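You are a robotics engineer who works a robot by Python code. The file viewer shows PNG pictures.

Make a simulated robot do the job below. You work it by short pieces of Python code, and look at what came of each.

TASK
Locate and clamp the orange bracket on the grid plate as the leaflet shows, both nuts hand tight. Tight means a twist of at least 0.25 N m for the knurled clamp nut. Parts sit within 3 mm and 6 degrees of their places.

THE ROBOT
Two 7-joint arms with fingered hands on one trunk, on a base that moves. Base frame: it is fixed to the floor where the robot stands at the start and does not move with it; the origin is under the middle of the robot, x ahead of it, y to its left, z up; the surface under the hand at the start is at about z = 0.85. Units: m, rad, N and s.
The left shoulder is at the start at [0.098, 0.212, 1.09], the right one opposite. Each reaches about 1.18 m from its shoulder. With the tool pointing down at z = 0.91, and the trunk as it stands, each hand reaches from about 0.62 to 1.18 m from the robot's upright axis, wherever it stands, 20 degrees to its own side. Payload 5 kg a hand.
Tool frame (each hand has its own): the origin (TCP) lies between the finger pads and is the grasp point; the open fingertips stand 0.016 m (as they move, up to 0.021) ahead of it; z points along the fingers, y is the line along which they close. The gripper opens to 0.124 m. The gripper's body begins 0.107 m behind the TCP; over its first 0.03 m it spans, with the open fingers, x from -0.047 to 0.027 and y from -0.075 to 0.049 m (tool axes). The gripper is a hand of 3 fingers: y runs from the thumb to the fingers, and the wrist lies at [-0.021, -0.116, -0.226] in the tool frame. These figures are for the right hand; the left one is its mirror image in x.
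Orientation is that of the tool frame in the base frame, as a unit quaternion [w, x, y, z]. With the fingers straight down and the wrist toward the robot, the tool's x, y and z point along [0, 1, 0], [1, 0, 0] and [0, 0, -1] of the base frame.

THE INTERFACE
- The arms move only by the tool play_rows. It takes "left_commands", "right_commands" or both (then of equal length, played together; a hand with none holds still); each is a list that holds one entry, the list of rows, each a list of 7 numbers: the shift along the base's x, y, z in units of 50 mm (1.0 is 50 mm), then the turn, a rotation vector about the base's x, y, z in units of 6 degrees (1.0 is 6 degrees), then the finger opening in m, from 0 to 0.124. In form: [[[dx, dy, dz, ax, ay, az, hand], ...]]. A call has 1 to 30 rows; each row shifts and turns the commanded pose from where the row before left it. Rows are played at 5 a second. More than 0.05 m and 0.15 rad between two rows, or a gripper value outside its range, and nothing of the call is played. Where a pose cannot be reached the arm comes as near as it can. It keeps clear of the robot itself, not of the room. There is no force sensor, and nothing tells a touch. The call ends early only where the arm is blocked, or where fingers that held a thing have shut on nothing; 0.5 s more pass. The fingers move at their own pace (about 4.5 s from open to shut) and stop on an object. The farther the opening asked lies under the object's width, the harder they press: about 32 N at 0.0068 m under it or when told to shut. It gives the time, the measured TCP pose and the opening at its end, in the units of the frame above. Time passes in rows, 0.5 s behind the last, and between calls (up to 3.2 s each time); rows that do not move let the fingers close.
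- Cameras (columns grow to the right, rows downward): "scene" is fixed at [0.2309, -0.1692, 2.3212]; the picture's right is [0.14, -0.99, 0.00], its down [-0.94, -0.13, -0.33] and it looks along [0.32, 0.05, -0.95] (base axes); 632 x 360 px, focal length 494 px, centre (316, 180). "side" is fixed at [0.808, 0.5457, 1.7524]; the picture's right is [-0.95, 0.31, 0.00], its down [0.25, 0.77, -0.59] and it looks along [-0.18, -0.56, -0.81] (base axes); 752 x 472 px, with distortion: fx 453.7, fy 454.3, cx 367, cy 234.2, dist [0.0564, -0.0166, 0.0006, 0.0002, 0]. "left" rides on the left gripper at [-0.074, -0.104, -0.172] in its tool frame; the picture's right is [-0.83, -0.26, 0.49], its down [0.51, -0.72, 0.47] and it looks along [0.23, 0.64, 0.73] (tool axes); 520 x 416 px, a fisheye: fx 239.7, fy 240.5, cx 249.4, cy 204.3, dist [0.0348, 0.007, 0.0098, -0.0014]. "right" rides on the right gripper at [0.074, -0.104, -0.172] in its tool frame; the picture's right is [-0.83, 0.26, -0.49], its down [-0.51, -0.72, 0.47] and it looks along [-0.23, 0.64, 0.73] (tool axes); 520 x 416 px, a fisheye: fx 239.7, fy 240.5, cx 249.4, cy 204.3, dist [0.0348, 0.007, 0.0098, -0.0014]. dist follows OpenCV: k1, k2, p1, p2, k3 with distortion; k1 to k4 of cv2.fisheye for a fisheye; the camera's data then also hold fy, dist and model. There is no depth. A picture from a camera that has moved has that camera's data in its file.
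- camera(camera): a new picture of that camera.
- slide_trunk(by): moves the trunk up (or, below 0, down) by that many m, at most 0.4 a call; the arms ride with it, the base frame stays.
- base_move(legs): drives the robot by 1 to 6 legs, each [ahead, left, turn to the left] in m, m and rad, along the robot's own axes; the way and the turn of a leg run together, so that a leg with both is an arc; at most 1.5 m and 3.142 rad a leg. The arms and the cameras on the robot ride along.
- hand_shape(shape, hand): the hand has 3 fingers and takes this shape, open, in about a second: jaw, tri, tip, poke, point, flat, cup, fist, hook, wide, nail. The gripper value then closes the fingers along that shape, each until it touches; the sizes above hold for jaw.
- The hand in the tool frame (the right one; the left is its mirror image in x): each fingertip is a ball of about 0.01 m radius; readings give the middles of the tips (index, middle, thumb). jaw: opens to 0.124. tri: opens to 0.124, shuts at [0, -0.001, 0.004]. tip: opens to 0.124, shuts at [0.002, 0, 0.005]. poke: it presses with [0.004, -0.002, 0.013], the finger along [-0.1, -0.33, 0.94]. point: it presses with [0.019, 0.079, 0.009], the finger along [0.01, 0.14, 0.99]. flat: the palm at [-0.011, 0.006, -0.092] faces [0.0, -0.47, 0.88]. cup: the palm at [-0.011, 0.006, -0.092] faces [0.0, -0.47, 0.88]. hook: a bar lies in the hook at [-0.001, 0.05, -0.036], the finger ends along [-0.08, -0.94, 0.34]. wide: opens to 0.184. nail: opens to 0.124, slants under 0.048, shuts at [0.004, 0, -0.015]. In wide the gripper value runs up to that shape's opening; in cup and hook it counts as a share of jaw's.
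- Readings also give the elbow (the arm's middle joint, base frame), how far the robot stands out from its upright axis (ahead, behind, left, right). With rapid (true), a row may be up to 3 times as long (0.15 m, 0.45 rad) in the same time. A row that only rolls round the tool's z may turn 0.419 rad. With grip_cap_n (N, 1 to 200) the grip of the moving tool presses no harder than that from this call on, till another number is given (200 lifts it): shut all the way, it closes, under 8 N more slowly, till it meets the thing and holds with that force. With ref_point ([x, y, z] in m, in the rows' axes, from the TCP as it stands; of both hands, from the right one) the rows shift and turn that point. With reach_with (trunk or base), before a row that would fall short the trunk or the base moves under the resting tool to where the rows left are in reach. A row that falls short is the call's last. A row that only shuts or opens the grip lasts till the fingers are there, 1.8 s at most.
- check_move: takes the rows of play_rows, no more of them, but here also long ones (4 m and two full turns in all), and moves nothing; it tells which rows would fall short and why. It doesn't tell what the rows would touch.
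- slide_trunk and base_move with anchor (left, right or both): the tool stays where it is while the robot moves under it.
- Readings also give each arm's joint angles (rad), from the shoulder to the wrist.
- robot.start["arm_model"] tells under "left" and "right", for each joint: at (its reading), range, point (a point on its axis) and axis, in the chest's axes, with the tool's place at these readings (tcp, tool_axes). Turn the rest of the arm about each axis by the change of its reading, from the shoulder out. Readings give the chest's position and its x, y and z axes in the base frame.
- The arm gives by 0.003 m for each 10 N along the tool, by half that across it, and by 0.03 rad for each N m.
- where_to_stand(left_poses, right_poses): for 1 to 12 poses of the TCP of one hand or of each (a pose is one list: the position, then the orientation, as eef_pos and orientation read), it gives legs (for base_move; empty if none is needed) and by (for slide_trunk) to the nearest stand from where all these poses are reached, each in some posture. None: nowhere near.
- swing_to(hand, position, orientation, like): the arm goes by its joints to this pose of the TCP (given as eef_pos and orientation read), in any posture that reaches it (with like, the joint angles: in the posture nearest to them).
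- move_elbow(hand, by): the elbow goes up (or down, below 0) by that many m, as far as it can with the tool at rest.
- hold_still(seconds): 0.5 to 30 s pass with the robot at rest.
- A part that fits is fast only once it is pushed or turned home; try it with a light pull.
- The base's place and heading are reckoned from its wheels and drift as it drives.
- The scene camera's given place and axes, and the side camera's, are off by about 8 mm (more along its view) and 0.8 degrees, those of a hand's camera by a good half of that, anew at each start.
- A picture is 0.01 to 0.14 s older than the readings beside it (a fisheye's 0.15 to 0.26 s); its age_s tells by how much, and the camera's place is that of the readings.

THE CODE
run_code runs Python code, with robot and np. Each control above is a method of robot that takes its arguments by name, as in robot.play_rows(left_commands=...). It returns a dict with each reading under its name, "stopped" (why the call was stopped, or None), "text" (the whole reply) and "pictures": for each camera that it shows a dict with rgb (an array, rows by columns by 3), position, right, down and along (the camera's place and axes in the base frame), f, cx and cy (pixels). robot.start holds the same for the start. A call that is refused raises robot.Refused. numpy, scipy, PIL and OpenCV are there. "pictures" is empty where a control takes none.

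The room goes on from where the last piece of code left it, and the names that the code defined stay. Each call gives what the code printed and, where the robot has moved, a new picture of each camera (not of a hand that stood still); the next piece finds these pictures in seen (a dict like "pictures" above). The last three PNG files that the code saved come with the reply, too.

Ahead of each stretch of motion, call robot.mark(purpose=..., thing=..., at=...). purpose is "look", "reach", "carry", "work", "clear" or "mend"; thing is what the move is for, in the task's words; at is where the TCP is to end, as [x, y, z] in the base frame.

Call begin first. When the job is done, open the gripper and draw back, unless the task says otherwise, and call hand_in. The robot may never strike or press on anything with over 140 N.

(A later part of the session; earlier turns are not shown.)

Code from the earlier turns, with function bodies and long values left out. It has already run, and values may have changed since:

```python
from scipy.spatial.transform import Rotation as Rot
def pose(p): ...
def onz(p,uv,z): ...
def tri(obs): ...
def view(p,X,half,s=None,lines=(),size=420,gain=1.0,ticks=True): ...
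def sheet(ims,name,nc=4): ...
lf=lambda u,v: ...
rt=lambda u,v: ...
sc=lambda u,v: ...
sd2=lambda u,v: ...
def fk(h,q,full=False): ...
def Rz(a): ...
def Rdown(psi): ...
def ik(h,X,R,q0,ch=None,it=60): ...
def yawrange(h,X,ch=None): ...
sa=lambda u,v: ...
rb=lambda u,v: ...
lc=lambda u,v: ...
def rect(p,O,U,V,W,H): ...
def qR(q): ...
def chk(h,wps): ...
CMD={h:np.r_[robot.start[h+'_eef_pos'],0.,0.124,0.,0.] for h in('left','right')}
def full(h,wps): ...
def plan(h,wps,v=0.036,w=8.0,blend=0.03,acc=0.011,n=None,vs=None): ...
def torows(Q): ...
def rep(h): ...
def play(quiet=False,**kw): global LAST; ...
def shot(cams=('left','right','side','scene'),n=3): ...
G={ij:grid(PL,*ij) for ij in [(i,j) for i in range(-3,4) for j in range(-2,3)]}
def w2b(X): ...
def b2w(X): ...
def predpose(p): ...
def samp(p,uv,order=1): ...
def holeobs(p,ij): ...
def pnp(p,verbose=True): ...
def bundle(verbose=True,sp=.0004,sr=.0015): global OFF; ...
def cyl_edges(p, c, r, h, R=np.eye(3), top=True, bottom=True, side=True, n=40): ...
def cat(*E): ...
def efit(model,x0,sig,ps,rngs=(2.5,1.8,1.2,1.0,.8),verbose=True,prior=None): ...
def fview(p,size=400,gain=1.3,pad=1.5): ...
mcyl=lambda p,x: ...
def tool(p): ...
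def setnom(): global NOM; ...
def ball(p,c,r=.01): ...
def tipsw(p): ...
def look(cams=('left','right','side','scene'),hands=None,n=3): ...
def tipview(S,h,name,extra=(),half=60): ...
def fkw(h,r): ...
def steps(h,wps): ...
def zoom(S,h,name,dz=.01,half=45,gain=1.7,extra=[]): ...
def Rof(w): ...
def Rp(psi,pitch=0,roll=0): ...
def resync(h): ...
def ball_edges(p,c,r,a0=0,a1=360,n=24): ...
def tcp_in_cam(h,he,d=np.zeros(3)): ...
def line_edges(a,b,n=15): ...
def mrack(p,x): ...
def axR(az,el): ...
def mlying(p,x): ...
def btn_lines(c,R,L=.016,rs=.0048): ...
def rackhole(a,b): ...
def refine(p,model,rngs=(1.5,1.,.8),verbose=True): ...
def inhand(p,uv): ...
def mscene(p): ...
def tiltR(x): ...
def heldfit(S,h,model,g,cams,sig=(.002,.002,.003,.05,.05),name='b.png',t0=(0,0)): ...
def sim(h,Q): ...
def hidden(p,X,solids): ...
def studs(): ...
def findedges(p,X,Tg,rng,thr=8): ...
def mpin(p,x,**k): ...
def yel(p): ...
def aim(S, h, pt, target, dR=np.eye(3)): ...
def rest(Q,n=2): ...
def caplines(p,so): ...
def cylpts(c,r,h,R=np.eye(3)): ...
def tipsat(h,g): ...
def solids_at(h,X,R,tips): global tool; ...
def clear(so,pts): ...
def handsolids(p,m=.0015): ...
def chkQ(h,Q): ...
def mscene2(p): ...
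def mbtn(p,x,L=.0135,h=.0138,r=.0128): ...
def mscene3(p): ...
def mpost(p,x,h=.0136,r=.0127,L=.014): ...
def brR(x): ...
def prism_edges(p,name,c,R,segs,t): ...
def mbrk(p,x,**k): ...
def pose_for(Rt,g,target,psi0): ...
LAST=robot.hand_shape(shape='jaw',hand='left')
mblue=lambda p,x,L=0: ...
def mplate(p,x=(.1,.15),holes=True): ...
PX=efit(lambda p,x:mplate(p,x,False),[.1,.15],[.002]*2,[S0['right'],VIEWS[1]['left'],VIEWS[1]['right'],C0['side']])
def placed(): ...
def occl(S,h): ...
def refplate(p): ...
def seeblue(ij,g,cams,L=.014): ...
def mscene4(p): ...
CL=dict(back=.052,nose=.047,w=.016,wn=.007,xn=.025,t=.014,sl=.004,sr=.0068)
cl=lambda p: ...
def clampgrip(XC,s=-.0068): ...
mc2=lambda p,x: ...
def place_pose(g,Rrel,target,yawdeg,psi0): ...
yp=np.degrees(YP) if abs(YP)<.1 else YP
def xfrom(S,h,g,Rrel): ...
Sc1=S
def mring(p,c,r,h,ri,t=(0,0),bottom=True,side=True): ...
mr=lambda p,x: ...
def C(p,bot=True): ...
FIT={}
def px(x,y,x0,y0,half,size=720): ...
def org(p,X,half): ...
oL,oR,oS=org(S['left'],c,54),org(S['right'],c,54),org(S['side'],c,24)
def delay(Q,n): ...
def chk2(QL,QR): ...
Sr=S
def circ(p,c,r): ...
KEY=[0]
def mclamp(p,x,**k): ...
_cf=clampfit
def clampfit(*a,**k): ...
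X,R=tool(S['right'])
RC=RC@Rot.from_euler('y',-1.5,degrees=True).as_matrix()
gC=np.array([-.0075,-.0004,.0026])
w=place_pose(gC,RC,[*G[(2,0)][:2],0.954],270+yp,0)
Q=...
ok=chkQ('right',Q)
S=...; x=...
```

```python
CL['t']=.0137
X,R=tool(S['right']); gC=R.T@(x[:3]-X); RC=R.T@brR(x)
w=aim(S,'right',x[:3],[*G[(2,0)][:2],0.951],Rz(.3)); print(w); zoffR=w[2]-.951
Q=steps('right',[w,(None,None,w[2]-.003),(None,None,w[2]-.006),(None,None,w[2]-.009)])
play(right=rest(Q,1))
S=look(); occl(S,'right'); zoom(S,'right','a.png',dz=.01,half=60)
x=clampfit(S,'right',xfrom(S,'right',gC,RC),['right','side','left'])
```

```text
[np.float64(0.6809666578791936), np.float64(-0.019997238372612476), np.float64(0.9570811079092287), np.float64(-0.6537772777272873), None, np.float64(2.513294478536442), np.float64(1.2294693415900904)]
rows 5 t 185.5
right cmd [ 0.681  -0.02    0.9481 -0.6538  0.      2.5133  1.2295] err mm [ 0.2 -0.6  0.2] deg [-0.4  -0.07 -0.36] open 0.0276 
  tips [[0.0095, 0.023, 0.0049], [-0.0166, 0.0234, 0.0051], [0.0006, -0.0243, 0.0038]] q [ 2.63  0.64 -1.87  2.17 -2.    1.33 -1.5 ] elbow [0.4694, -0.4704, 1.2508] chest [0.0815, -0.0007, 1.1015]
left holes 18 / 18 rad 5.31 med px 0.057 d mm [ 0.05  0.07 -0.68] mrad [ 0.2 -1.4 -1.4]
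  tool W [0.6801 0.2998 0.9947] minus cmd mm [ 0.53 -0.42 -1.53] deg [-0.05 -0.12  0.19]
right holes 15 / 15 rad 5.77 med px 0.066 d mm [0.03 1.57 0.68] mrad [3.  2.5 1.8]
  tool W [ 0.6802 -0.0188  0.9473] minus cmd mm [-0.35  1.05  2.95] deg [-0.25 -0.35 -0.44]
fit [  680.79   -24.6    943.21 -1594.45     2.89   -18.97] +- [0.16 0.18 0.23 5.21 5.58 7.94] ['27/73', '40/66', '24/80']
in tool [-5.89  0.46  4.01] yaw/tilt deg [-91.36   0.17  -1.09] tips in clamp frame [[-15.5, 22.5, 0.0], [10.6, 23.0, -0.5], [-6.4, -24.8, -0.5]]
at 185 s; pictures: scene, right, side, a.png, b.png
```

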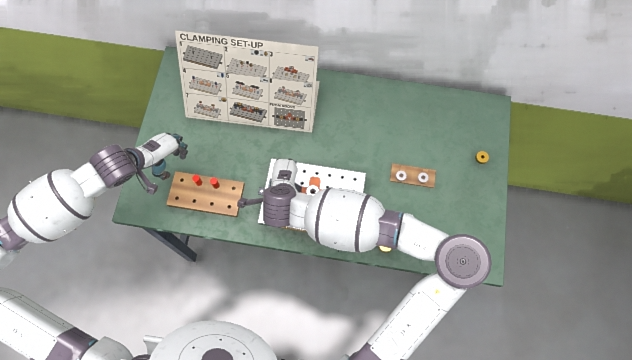

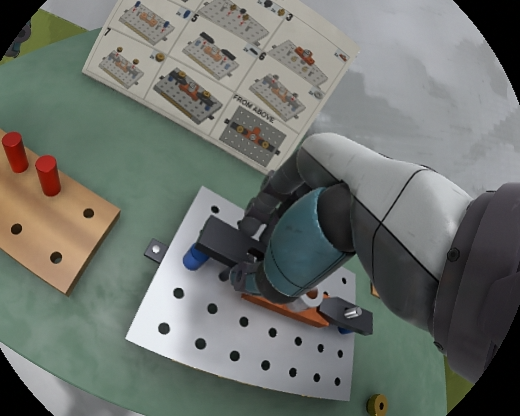

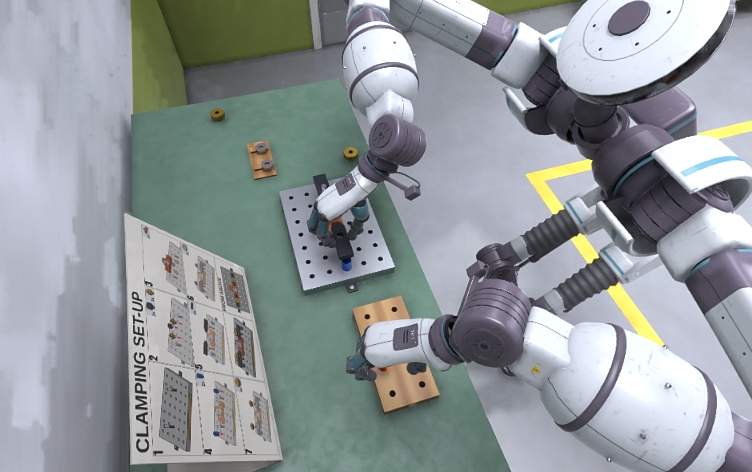

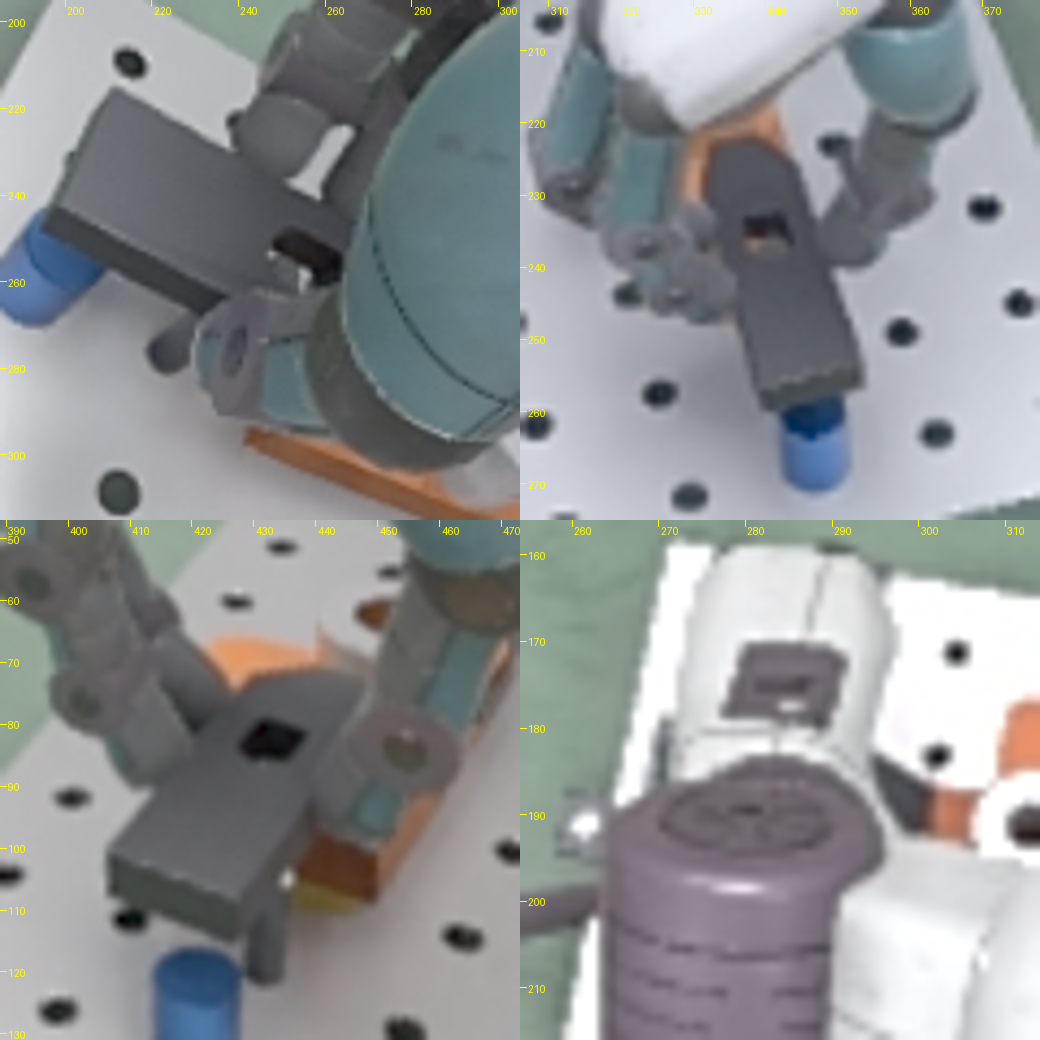

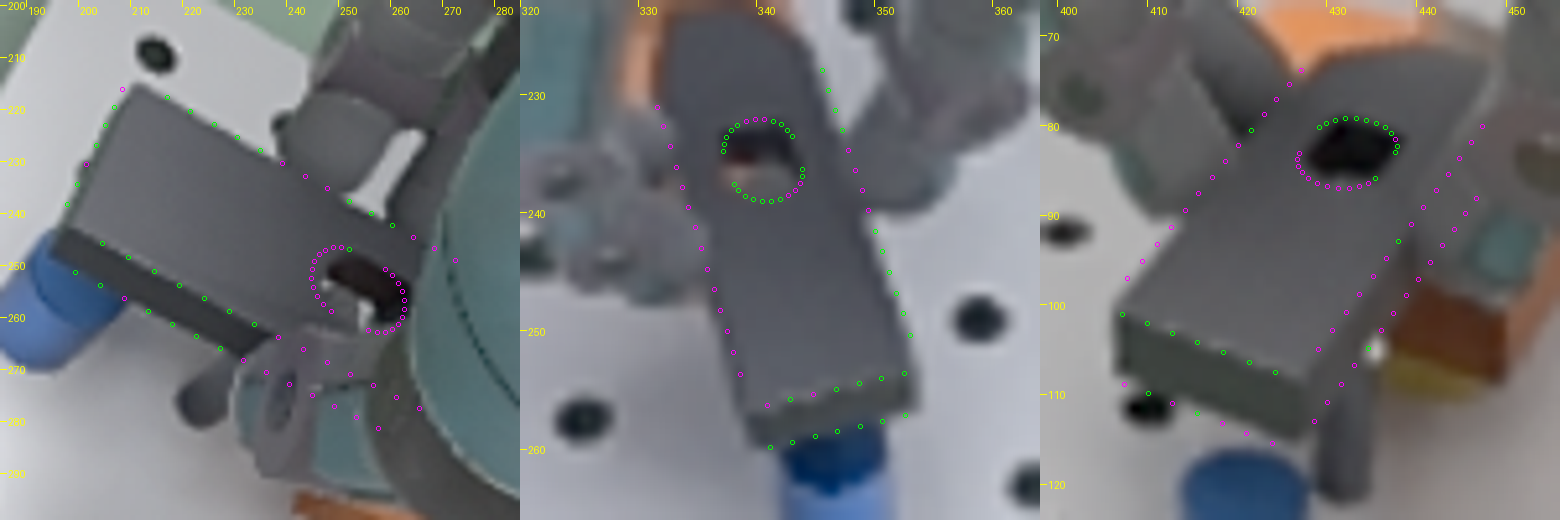

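```python
Q=plan('right',[(0.6808,-0.0200,0.927,-0.3),(None,None,0.9231)],vs=[.008,.003],blend=.001,acc=.005)
play(right=rest(Q,2))
S=look(); occl(S,'right'); zoom(S,'right','a.png',dz=.01,half=60)
x=clampfit(S,'right',xfrom(S,'right',gC,RC),['right','side','left'])
```

```text
rows 8 t 187.1
right cmd [ 0.6808 -0.02    0.9231 -0.3     0.      2.5133  1.2295] err mm [ 0.  -1.8  1. ] deg [-0.16  0.01 -0.22] open 0.0274 
  tips [[0.0084, 0.023, 0.0048], [-0.0163, 0.0225, 0.0039], [0.0009, -0.0249, 0.004]] q [ 2.61  0.64 -1.89  2.18 -2.05  1.31 -1.48] elbow [0.4743, -0.4692, 1.2397] chest [0.0811, -0.0006, 1.1016]
left holes 17 / 17 rad 5.3 med px 0.051 d mm [ 0.14  0.13 -0.84] mrad [ 0.4 -1.3 -1.4]
  tool W [0.6799 0.2998 0.9947] minus cmd mm [ 0.37 -0.41 -1.56] deg [-0.07 -0.14  0.19]
right holes 14 / 14 rad 5.7 med px 0.044 d mm [ 0.48  0.66 -1.33] mrad [4.1 2.8 0.9]
  tool W [ 0.6802 -0.019   0.9212] minus cmd mm [-0.17  0.85  1.81] deg [-0.37 -0.38 -0.25]
fit [  680.06   -26.73   918.01 -1621.07   -22.38    -6.2 ] +- [ 0.24  0.27  0.39  6.81  8.2  11.33] ['28/73', '37/66', '32/80']
in tool [-7.81 -0.27  3.03] yaw/tilt deg [-92.88  -1.28  -0.36] tips in clamp frame [[-17.2, 22.6, -0.1], [7.5, 23.1, -0.2], [-7.7, -24.9, -1.7]]
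at 187 s; pictures: scene, right, side, a.png, b.png
```

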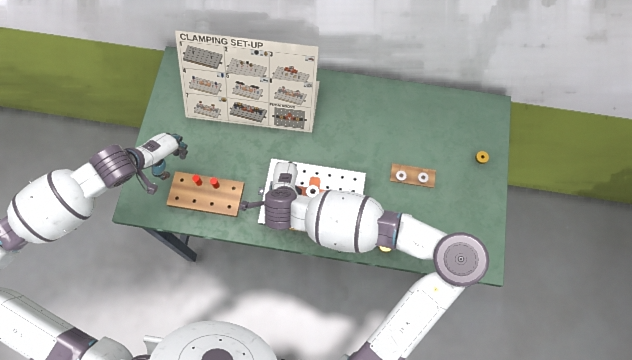

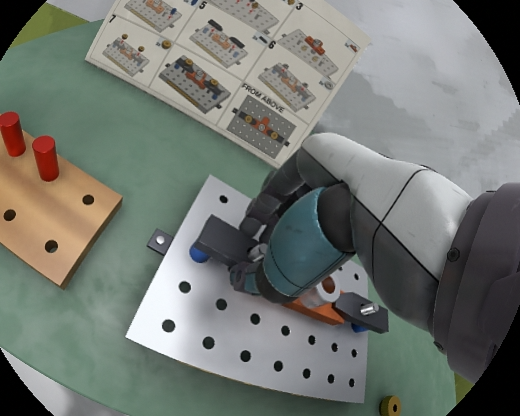

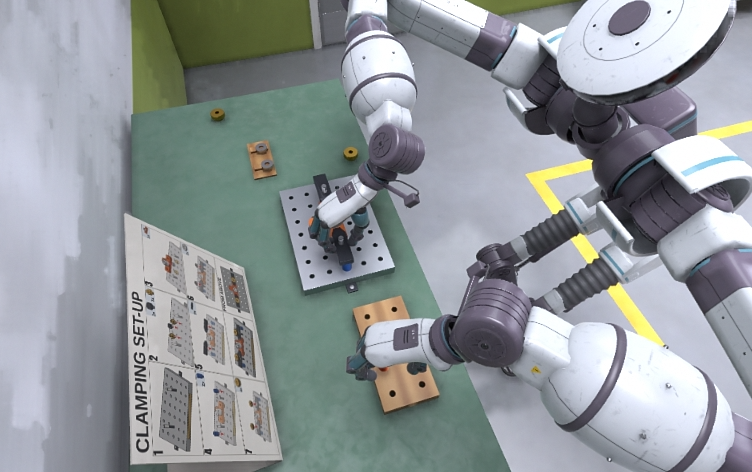

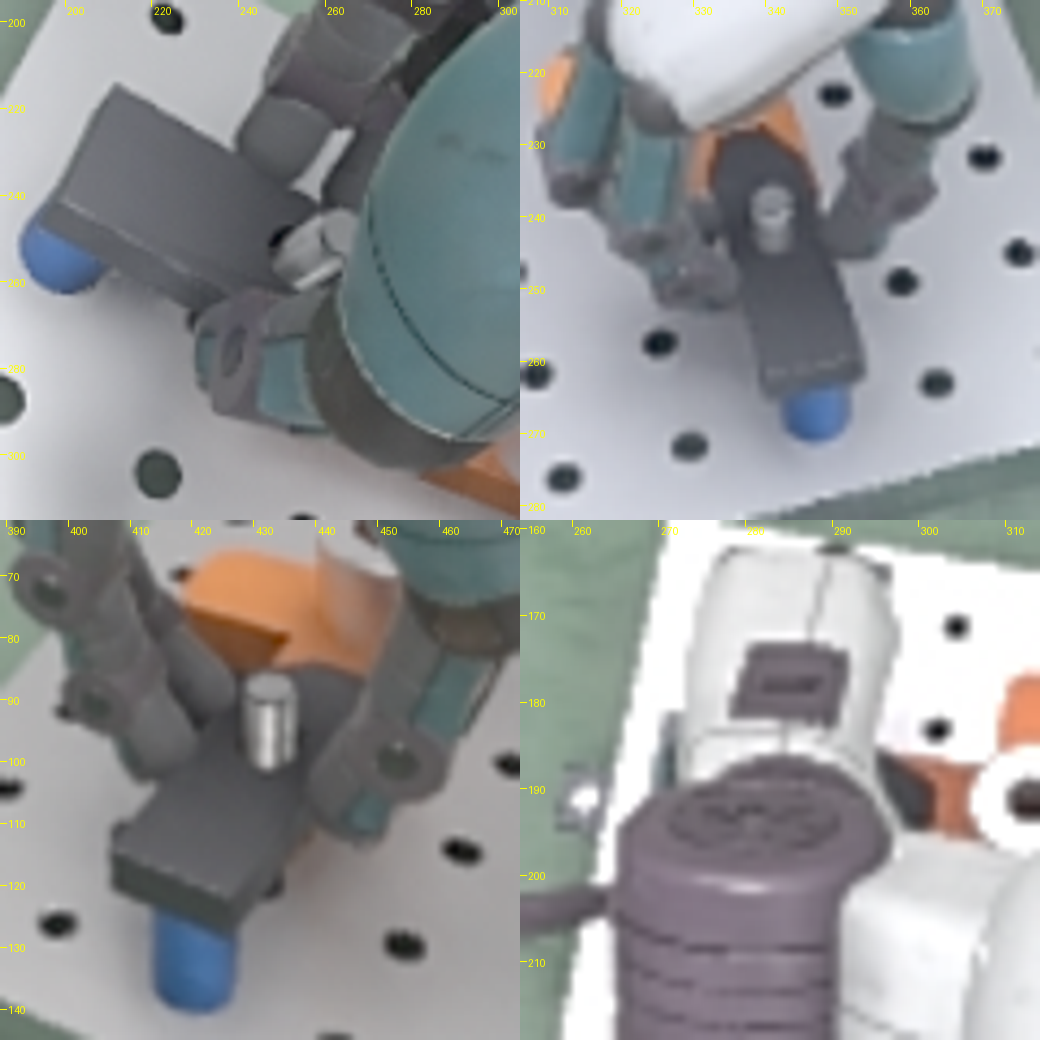

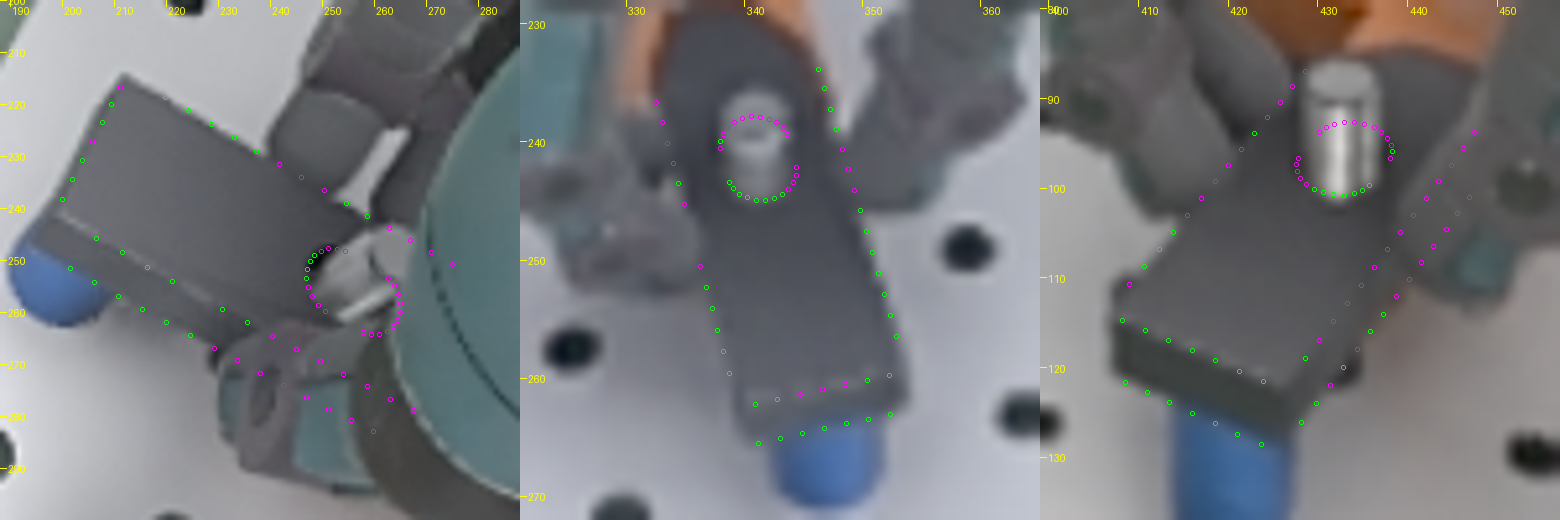

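```python
def mclamp_out(p,x,nose=True):
    # silhouette-only model: top edges on the far sides, bottom edges on the near sides
    R=brR(x); c=np.array(x[:3]); b,w,xn,t=CL['back'],CL['w'],CL['xn'],CL['t']; T=R.T@(pose(p)[1]-c); E=[]; vis=p.setdefault('vis',{})
    for k,(a,bb,n) in enumerate((((-b,-w),(-b,w),9),((-b,w),(xn-.003,w),18),((xn-.003,-w),(-b,-w),18))):
        nrm=np.array([-(bb[1]-a[1]),bb[0]-a[0]]); z=-t if vis.setdefault(('o',KEY[0],k),nrm@(T[:2]-a)>0) else 0
        E.append(line_edges(c+R@[*a,z],c+R@[*bb,z],n))
    p['self']=[]; return cat(*E)
def clampcheck(ps,i,name='b.png'):
    KEY[0]+=1; y0=np.radians(yp+(-90 if i>0 else 90))
    x=efit(mclamp_out,[*G[(i,0)][:2],.918,y0,0,0],[.003,.003,.0003,.05,1e-3,1e-3],ps,rngs=(3,2,1.5,1.2,1))
    print('clamp',i,'off mm',((x[:2]-G[(i,0)][:2])*1e3).round(2),'yaw off',np.degrees(x[3]-y0).round(2))
    if name: sheet([fview(p,450,1.6,1.3) for p in ps],name)
    return x
x=clampcheck([S[c] for c in('right','side','left')],2)
x2=clampcheck([cl(Sr[c]) for c in('side','left')]+[cl(S['right'])],-2,'a.png')
```

```text
fit [  679.89   -26.23   918.15 -1613.69     0.06     0.07] +- [0.22 0.14 0.19 5.7  0.99 1.  ] ['25/45', '31/45', '21/45']
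clamp 2 off mm [-0.26 -0.88] yaw off -1.6
fit [ 678.28 -185.87  918.   1559.95    0.01    0.04] +- [0.13 0.36 0.18 3.74 0.99 1.  ] ['45/45', '40/45', '40/45']
clamp -2 off mm [ 0.53 -0.54] yaw off 0.24
at 187 s; pictures: b.png, a.png
```

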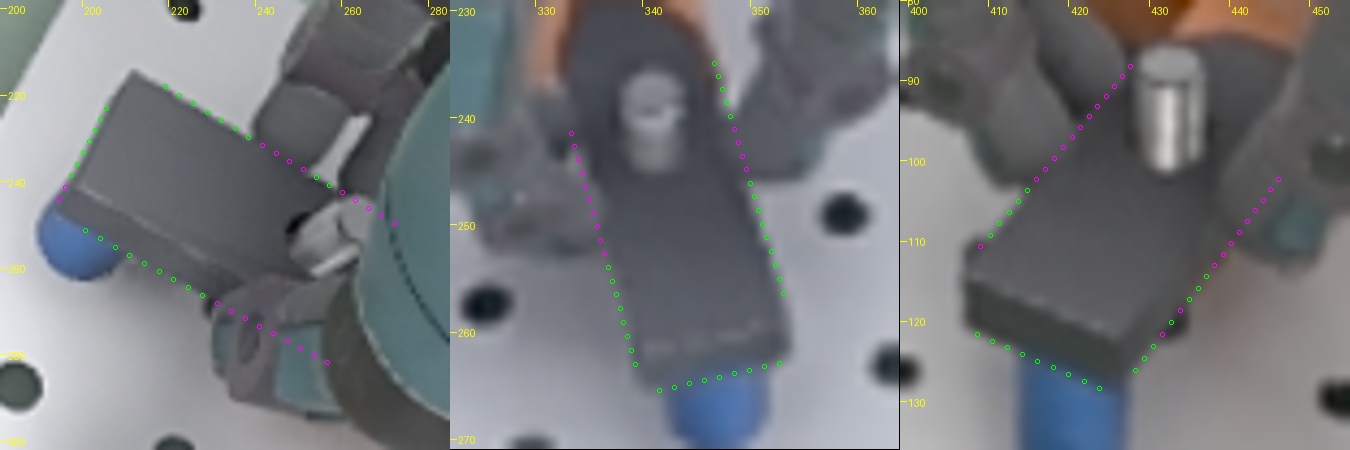

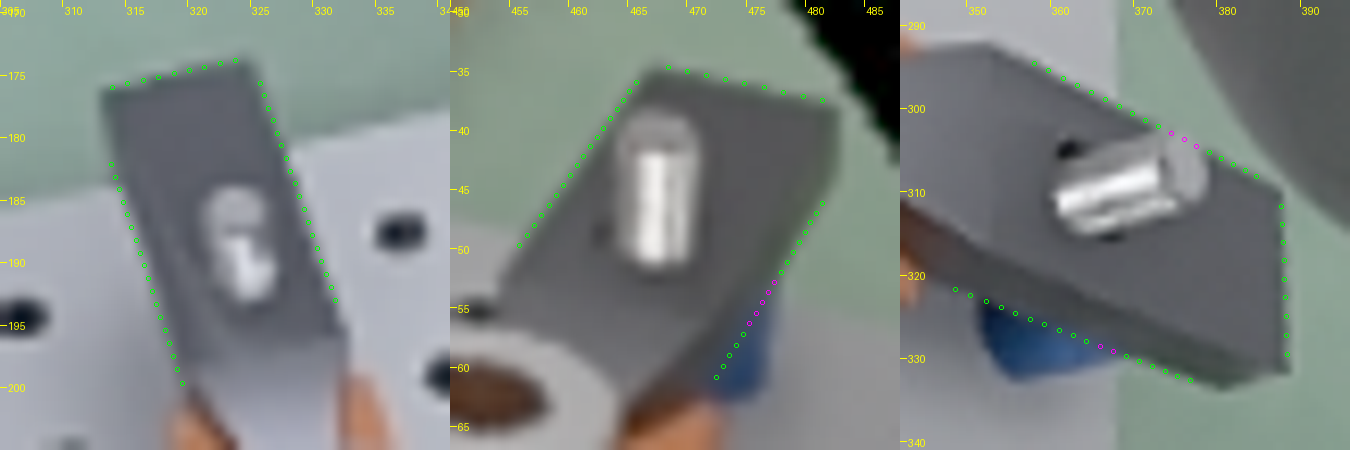

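```python
pR=Sc1['right']; print('rails',onz(pR,np.array([px(*a,*oR) for a in((293,168),(352,214),(533,343),(597,392))]),.8605).round(4))
W1=FIT['W1'][:3].copy(); W2=FIT['W2'][:3].copy(); W1[2]=W2[2]=.8665
play(right=steps('right',[(0.6807,-0.0194,None,1.4)]),quiet=True)
robot.mark(purpose='clear',thing='second strap clamp',at=[0.681,-0.02,0.98])
play(right=steps('right',[(None,None,None,None,0.046)]))
gW=np.array([-.0035,.0022,.003])
w=pose_for(Rp(-90.5,2.1),gW,W1+[0,-.002,0],-90); print(w)
robot.mark(purpose='reach',thing='washer',at=[float(v) for v in w[:3]])
Q=plan('right',[(None,None,0.99),(w[0]-.005,w[1]+.02,0.965,-86,0.040,2.1,0),(w[0],w[1]-.0008,0.90,-90.5,0.040)],blend=[(.028,.06),(.06,.04)])
play(right=rest(Q,2))
S=look(); occl(S,'right'); zoom(S,'right','a.png',dz=.02,half=60)
x=clampcheck([S[c] for c in('side','left','scene')],2)
```

```text
rails [[ 0.8256 -0.3648  0.8605]
 [ 0.8254 -0.3823  0.8605]
 [ 0.8264 -0.4342  0.8605]
 [ 0.8258 -0.4532  0.8605]]
rows 1 t 189.3
right cmd [ 0.6807 -0.0194  0.9231  1.4     0.046   2.5133  1.2295] err mm [ 0.  -0.9 -1.3] deg [-0.2  -0.01 -0.38] open 0.0447 
  tips [[0.0084, 0.032, 0.0054], [-0.0161, 0.0315, 0.0038], [-0.0003, -0.0339, 0.0038]] q [ 2.6   0.64 -1.89  2.18 -2.06  1.29 -1.5 ] elbow [0.4689, -0.4745, 1.2367] chest [0.0812, -0.0006, 1.1016]
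[np.float64(0.7967843306283845), np.float64(-0.36866528099656265), np.float64(0.8731624709076347), np.float64(-90.5), None, np.float64(2.1000000000000094), np.float64(0.0)]
rows 21 t 193.5
right cmd [  0.7968  -0.3695   0.9    -90.5      0.04     2.1      0.    ] err mm [ 0.2  0.7 -0.3] deg [-0.08 -0.01 -0.07] open 0.0417 
  tips [[0.0088, 0.0299, 0.0053], [-0.0162, 0.0304, 0.0043], [0.0007, -0.0315, 0.0037]] q [ 2.52  0.79 -1.97  1.64 -1.84  1.88 -0.81] elbow [0.4442, -0.5265, 1.1912] chest [0.0812, -0.0006, 1.1014]
left holes 19 / 19 rad 5.24 med px 0.049 d mm [ 0.27 -0.24 -0.74] mrad [-0.1 -1.2 -1.1]
  tool W [0.68   0.2996 0.9949] minus cmd mm [ 0.45 -0.61 -1.38] deg [-0.04 -0.12  0.19]
right no plate
  tool W [ 0.7961 -0.369   0.8983] minus cmd mm [-0.34  0.26  2.08] deg [-0.18 -0.05 -0.31]
fit [  680.29   -26.02   917.77 -1583.42    -0.1     -0.02] +- [0.12 0.22 0.2  4.04 1.   1.  ] ['42/45', '40/45', '42/45']
clamp 2 off mm [ 0.14 -0.67] yaw off 0.13
at 194 s; pictures: scene, right, side, a.png, b.png
```

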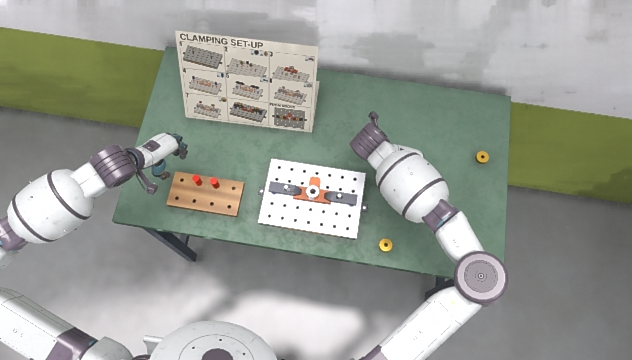

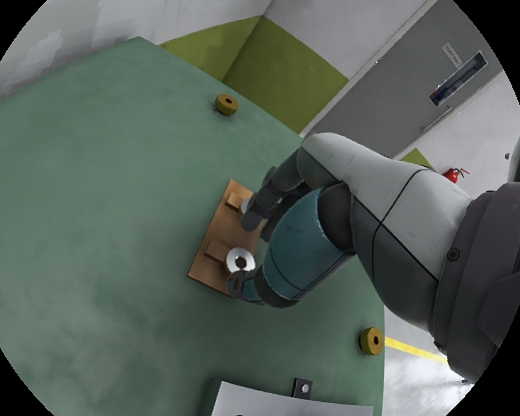

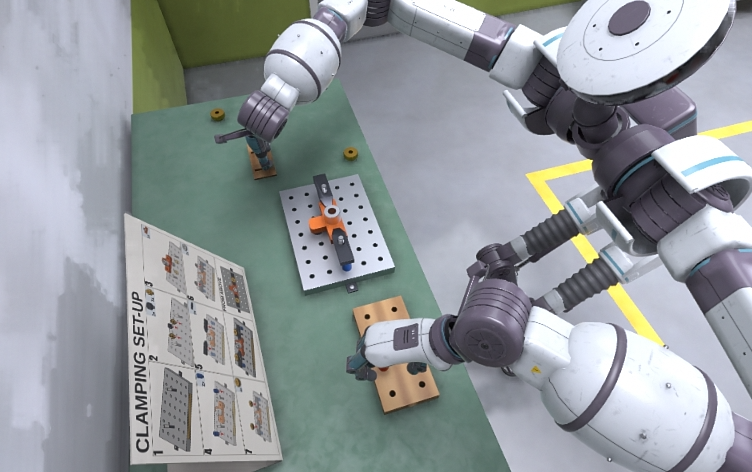

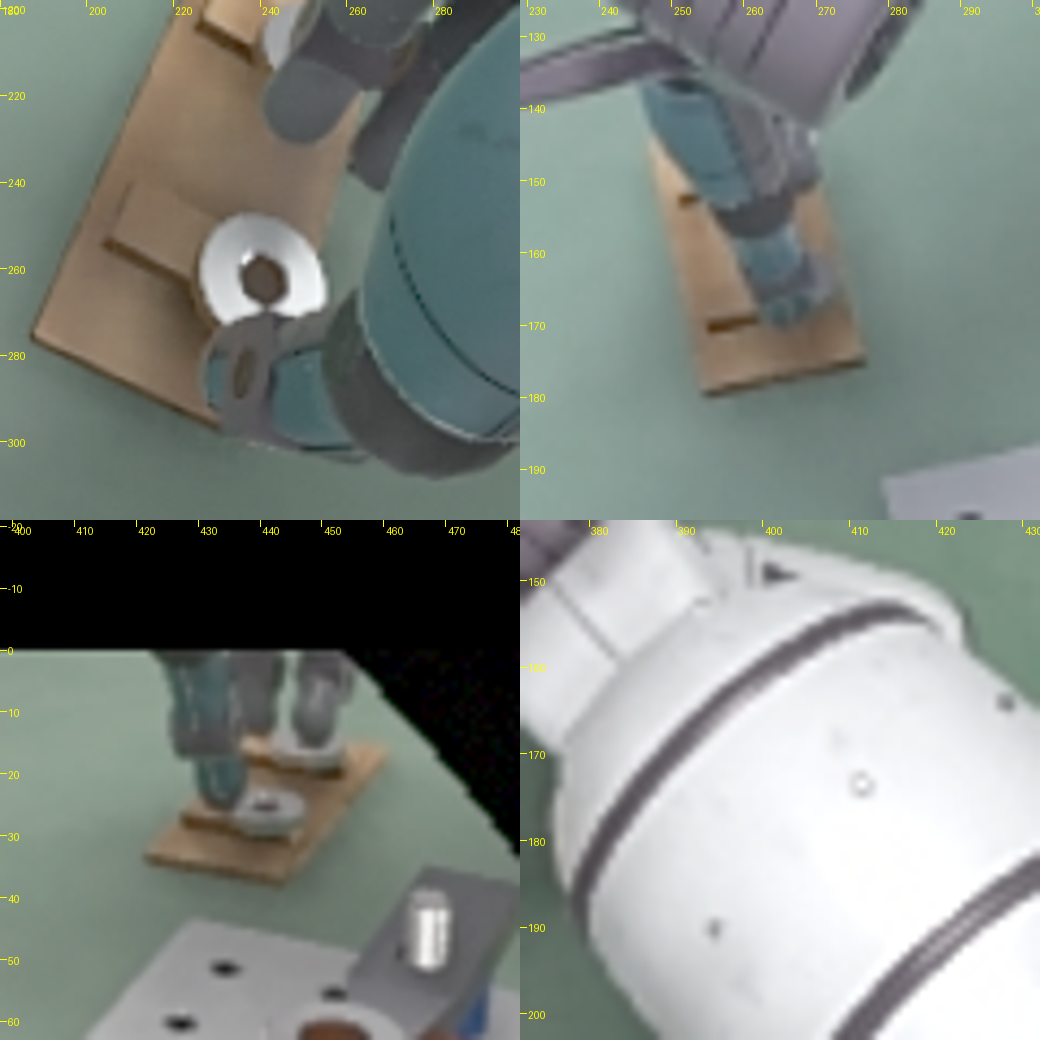

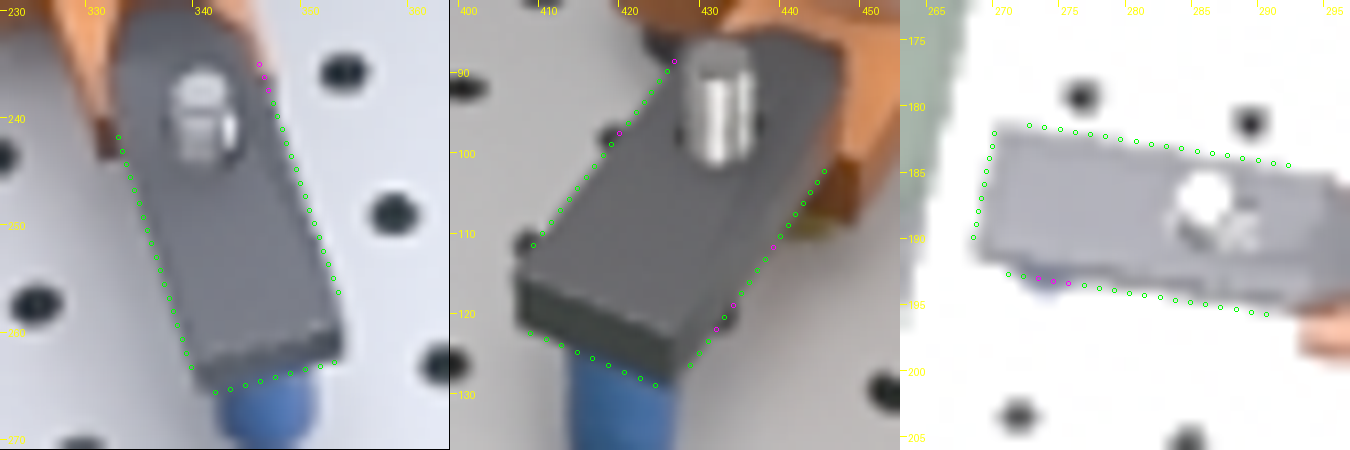

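```python
N1=FIT['N1'][:3].copy(); N2=FIT['N2'][:3].copy()
BC=np.array([[0.8354,-0.3382,0.8525],[0.7744,-0.3374,0.8525],[0.7728,-0.4772,0.8525],[0.8333,-0.4784,0.8525]])
def mboard(p): return cat(line_edges(BC[0],BC[1],12),line_edges(BC[3],BC[0],24),line_edges(BC[2],BC[3],8))
def mscn(p,ws): return cat(mplate(p,PX),mring(p,N1,.0191,.02,.0061,bottom=False,side=False),*[mring(p,w_,.016,.006,.0064,bottom=False,side=False) for w_ in ws],mboard(p))
p=S['right']; Sw=S; refine(p,lambda p:mscn(p,[W1]),rngs=(3,2,1.5,1,.8)); fview(p,900,1.3,1.0).save('a.png')
mwash=lambda p,x:mring(p,x[:3],.016,.006,.0064,x[3:5],bottom=False,side=False)
def ringfit(S,h,model,x0,cams,sig=(.003,.003,.003,.08,.08),name='b.png',rngs=(2.5,1.8,1.2,1,.8)):
    ps=[S[c] for c in cams]; x=efit(model,x0,sig,ps,rngs=rngs); X,R=tool(S[h]); Rw=tiltR(x[3:5]); tp=(X+np.array(S[h]['tips'])@R.T-x[:3])@Rw
    print('in tool',(R.T@(x[:3]-X)*1e3).round(2),'tilt deg',np.degrees(x[3:5]).round(2),'axis in tool',(R.T@Rw[:,2]).round(3),'tips r,z',(np.c_[np.hypot(tp[:,0],tp[:,1]),tp[:,2]]*1e3).round(1).tolist())
    if name: sheet([fview(p,450,1.4,1.7) for p in ps],name)
    return x
x=ringfit(S,'right',mwash,[*W1,0,0],['right'],sig=(.003,.003,.0004,1e-3,1e-3))
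```

```text
refine [ 3.42  1.32 -2.59 -0.54  1.97 -1.91] 147 / 166 tool [ 0.7991 -0.3677  0.896 ] minus cmd [ 2.61  1.57 -0.3 ]
fit [ 793.31 -368.92  866.76   -0.12    0.09] +- [0.18 0.26 0.4  1.   1.  ] ['39/64']
in tool [-5.69  0.13 29.23] tilt deg [-0.01  0.01] axis in tool [-0.002  0.04  -0.999] tips r,z [[32.3, 25.1], [31.1, 26.1], [33.2, 24.2]]
at 194 s; pictures: a.png, b.png
```

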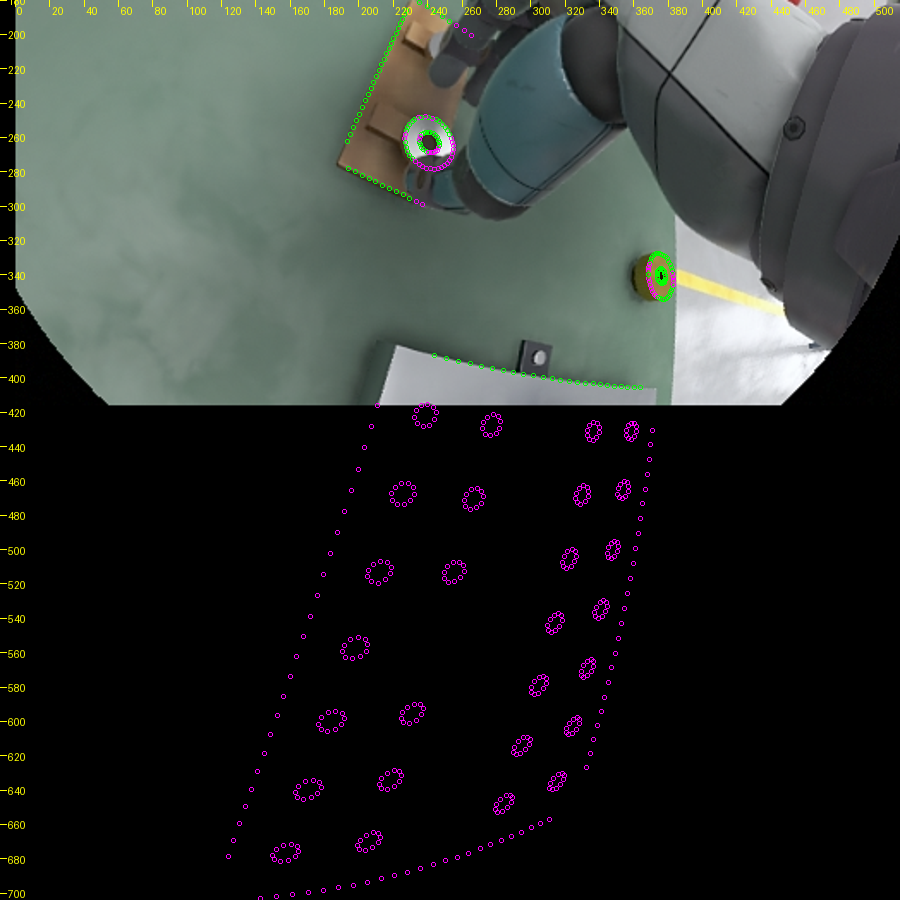

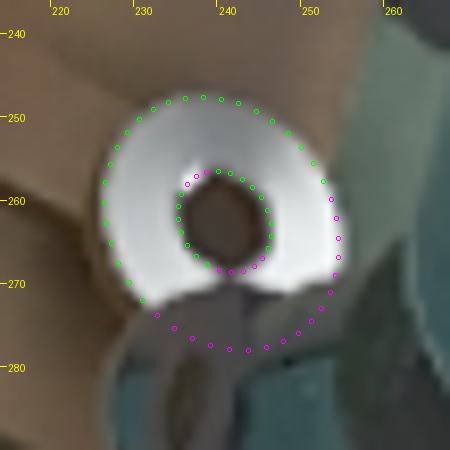

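```python
def pickflat(h,tg,opening,cap=12):
    Q=plan(h,[(tg[0],tg[1],tg[2]+.006,None,opening),(None,None,tg[2])],vs=[.012,.004],blend=.002)
    Q=rest(Q,1); Qc=Q[-1].copy(); Qc[4]=0
    return play(**{h:rest(np.vstack([Q,Qc]),3)},grip_cap_n=cap)
tg=CMD['right'][:3]+[-.0023,-.001,0]; tg[2]=.8716; tgW1=tg.copy()
robot.mark(purpose='reach',thing='washer',at=tg.tolist())
pickflat('right',tg,.040)
S=look(hands=['right']); occl(S,'right'); refine(S['right'],lambda p:mscn(p,[]),rngs=(3,2,1.5,1,.8)); zoom(S,'right','a.png',dz=.008,half=50)
x=ringfit(S,'right',mwash,[*(W1+[0,-.002,0]),0,0],['right'],sig=(.003,.003,.0006,.02,.02),rngs=(4,2.5,1.8,1.2,1,.8))
```

```text
rows 10 t 196.7
right cmd [  0.7945  -0.3705   0.8716 -90.5      0.       2.1      0.    ] err mm [ 0.8 -0.   0.5] deg [-0.08 -0.13 -0.41] open 0.0232 
  tips [[0.0077, 0.0168, 0.0054], [-0.0154, 0.0184, 0.005], [0.0006, -0.0303, 0.0036]] q [ 2.48  0.8  -1.98  1.65 -1.86  1.86 -0.78] elbow [0.4444, -0.5325, 1.1787] chest [0.0811, -0.0004, 1.1014]
right no plate
  tool W [ 0.7943 -0.3696  0.8698] minus cmd mm [0.12 0.7  1.91] deg [-0.14 -0.2  -0.4 ]
refine [ 0.24  1.08 -1.24  2.4  -0.99 -0.25] 114 / 121 tool [ 0.7949 -0.3689  0.8686] minus cmd [0.75 1.4  0.75]
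fit [ 790.76 -366.65  866.53  -18.39   14.19] +- [ 0.24  0.4   0.58 13.93 17.5 ] ['24/64']
in tool [-4.2  -2.25  1.96] tilt deg [-1.05  0.81] axis in tool [ 0.019  0.022 -1.   ] tips r,z [[22.5, -2.8], [23.5, -2.8], [28.4, -2.2]]
at 197 s; pictures: scene, right, side, a.png, b.png
```

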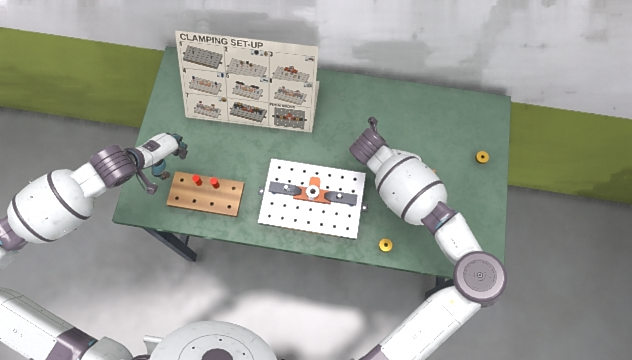

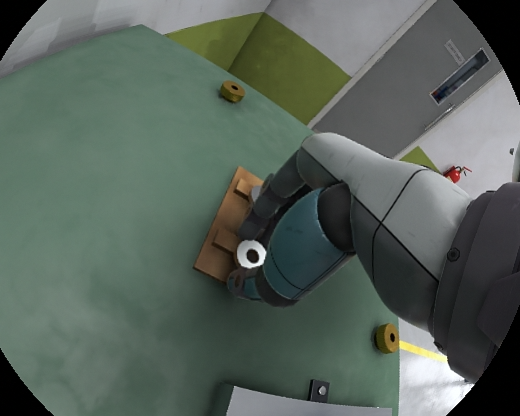

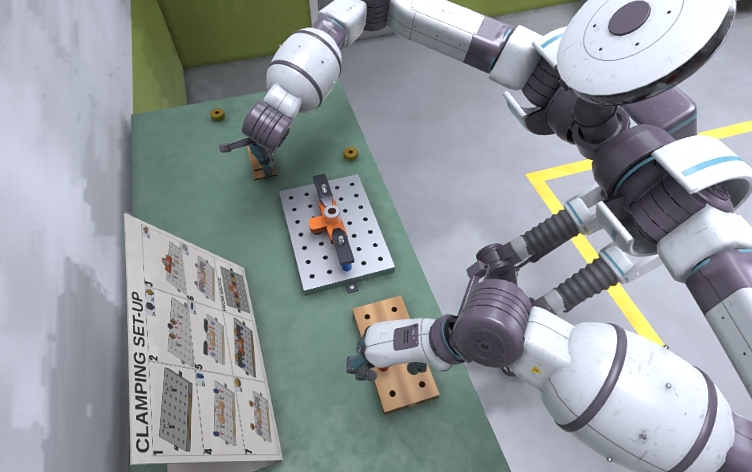

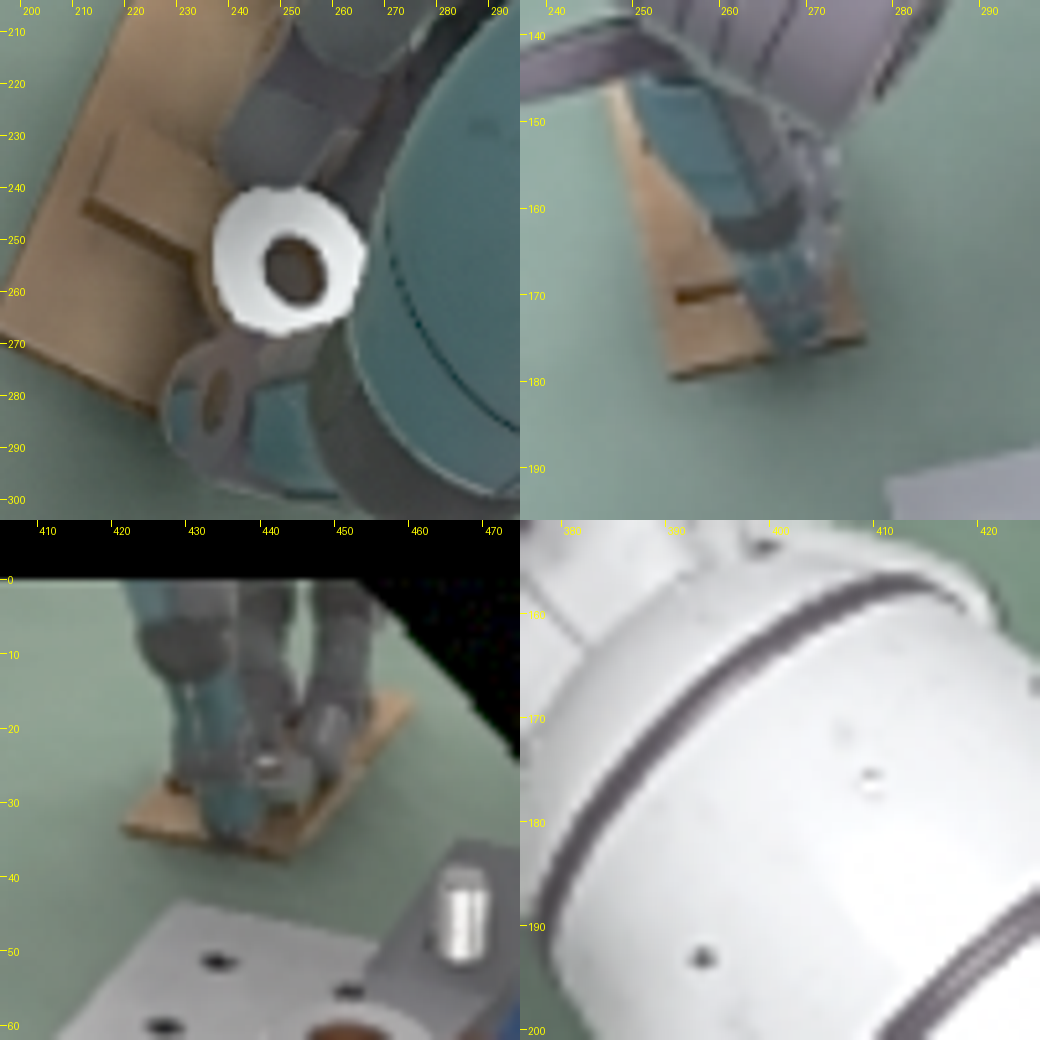

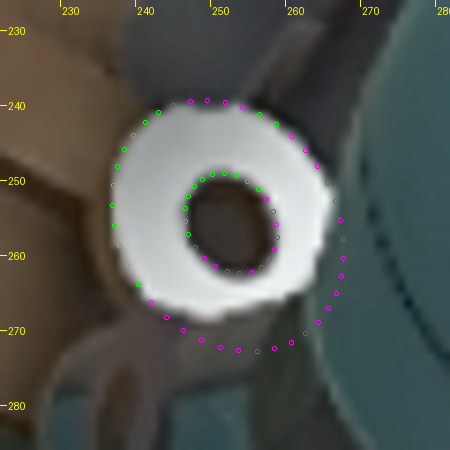

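```python
p=S['right']; X,R=tool(p); tp=X+np.array(p['tips'])@R.T; print(tp.round(4))
print('rail corner near',tri([(p,np.array([211.2,242.3])),(Sw['right'],np.array([204.6,253])),(pR,px(293,168,*oR)),(Sc1['left'],px(122,398,*oL))]))
print('rail corner far',tri([(p,np.array([218,226.3])),(Sw['right'],np.array([211,239])),(pR,px(352,214,*oR)),(Sc1['left'],px(188,359,*oL))]))
sheet([view(S[c],X-[0,0,.005],hf,size=750,gain=1.9,lines=[circ(S[c],t,r) for t,r in zip(tp,(.009,.009,.01))]) for c,hf in(('right',42),('left',22))]+[view(S[c],X-[0,0,.005],hf,size=750,gain=2.2) for c,hf in(('right',42),('left',22))],'a.png',2)
print(LAST['text'])
```

```text
[[ 0.8024 -0.386   0.8639]
 [ 0.7793 -0.3872  0.8643]
 [ 0.796  -0.3388  0.8638]]
rail corner near (array([ 0.8291, -0.3644,  0.858 ]), array([ 0.0826, -0.3204,  0.2689,  0.2019,  0.6977, -0.9706,  0.2597,  1.026 ]))
rail corner far (array([ 0.8287, -0.3823,  0.8582]), array([ 0.0706,  0.2745,  0.2083, -0.1514,  0.7569, -0.8556,  0.3378,  0.6347]))
t: 196.7
left_eef_pos: [0.68, 0.2989, 0.9983]
left_orientation: [0.001, 0.819, 0.574, 0.001]
left_opening: 0.0485
left_shape: jaw
left_fingertips: [[-0.0082, 0.0341, 0.0045], [0.0142, 0.034, 0.0049], [-0.0004, -0.035, 0.0033]]
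left_joint angles: [2.632, 1.272, -1.756, 2.103, 1.478, -1.136, 0.538]
left_elbow: [0.2598, 0.6574, 1.1595]
right_eef_pos: [0.7953, -0.3705, 0.8721]
right_orientation: [0.019, 1.0, -0.008, 0.001]
right_opening: 0.0232
right_shape: jaw
right_fingertips: [[0.0077, 0.0168, 0.0054], [-0.0154, 0.0184, 0.005], [0.0006, -0.0303, 0.0036]]
right_joint angles: [2.485, 0.796, -1.977, 1.649, -1.857, 1.861, -0.78]
right_elbow: [0.4444, -0.5325, 1.1787]
right joints allow a turn about the tool's z of: [4.014, -1.92]
trunk travel left (down, up): [-0.28, 0.284]
robot x, y, heading: [0.0008, 0.0025, 0.003]
stands out: [0.886, 0.297, 0.743, 0.623]
chest position: [0.0811, -0.0004, 1.1014]
chest axes: [[0.8097, -0.0001, -0.5869], [0.0, 1.0, -0.0001], [0.5869, 0.0001, 0.8097]]
at 197 s; pictures: a.png
```

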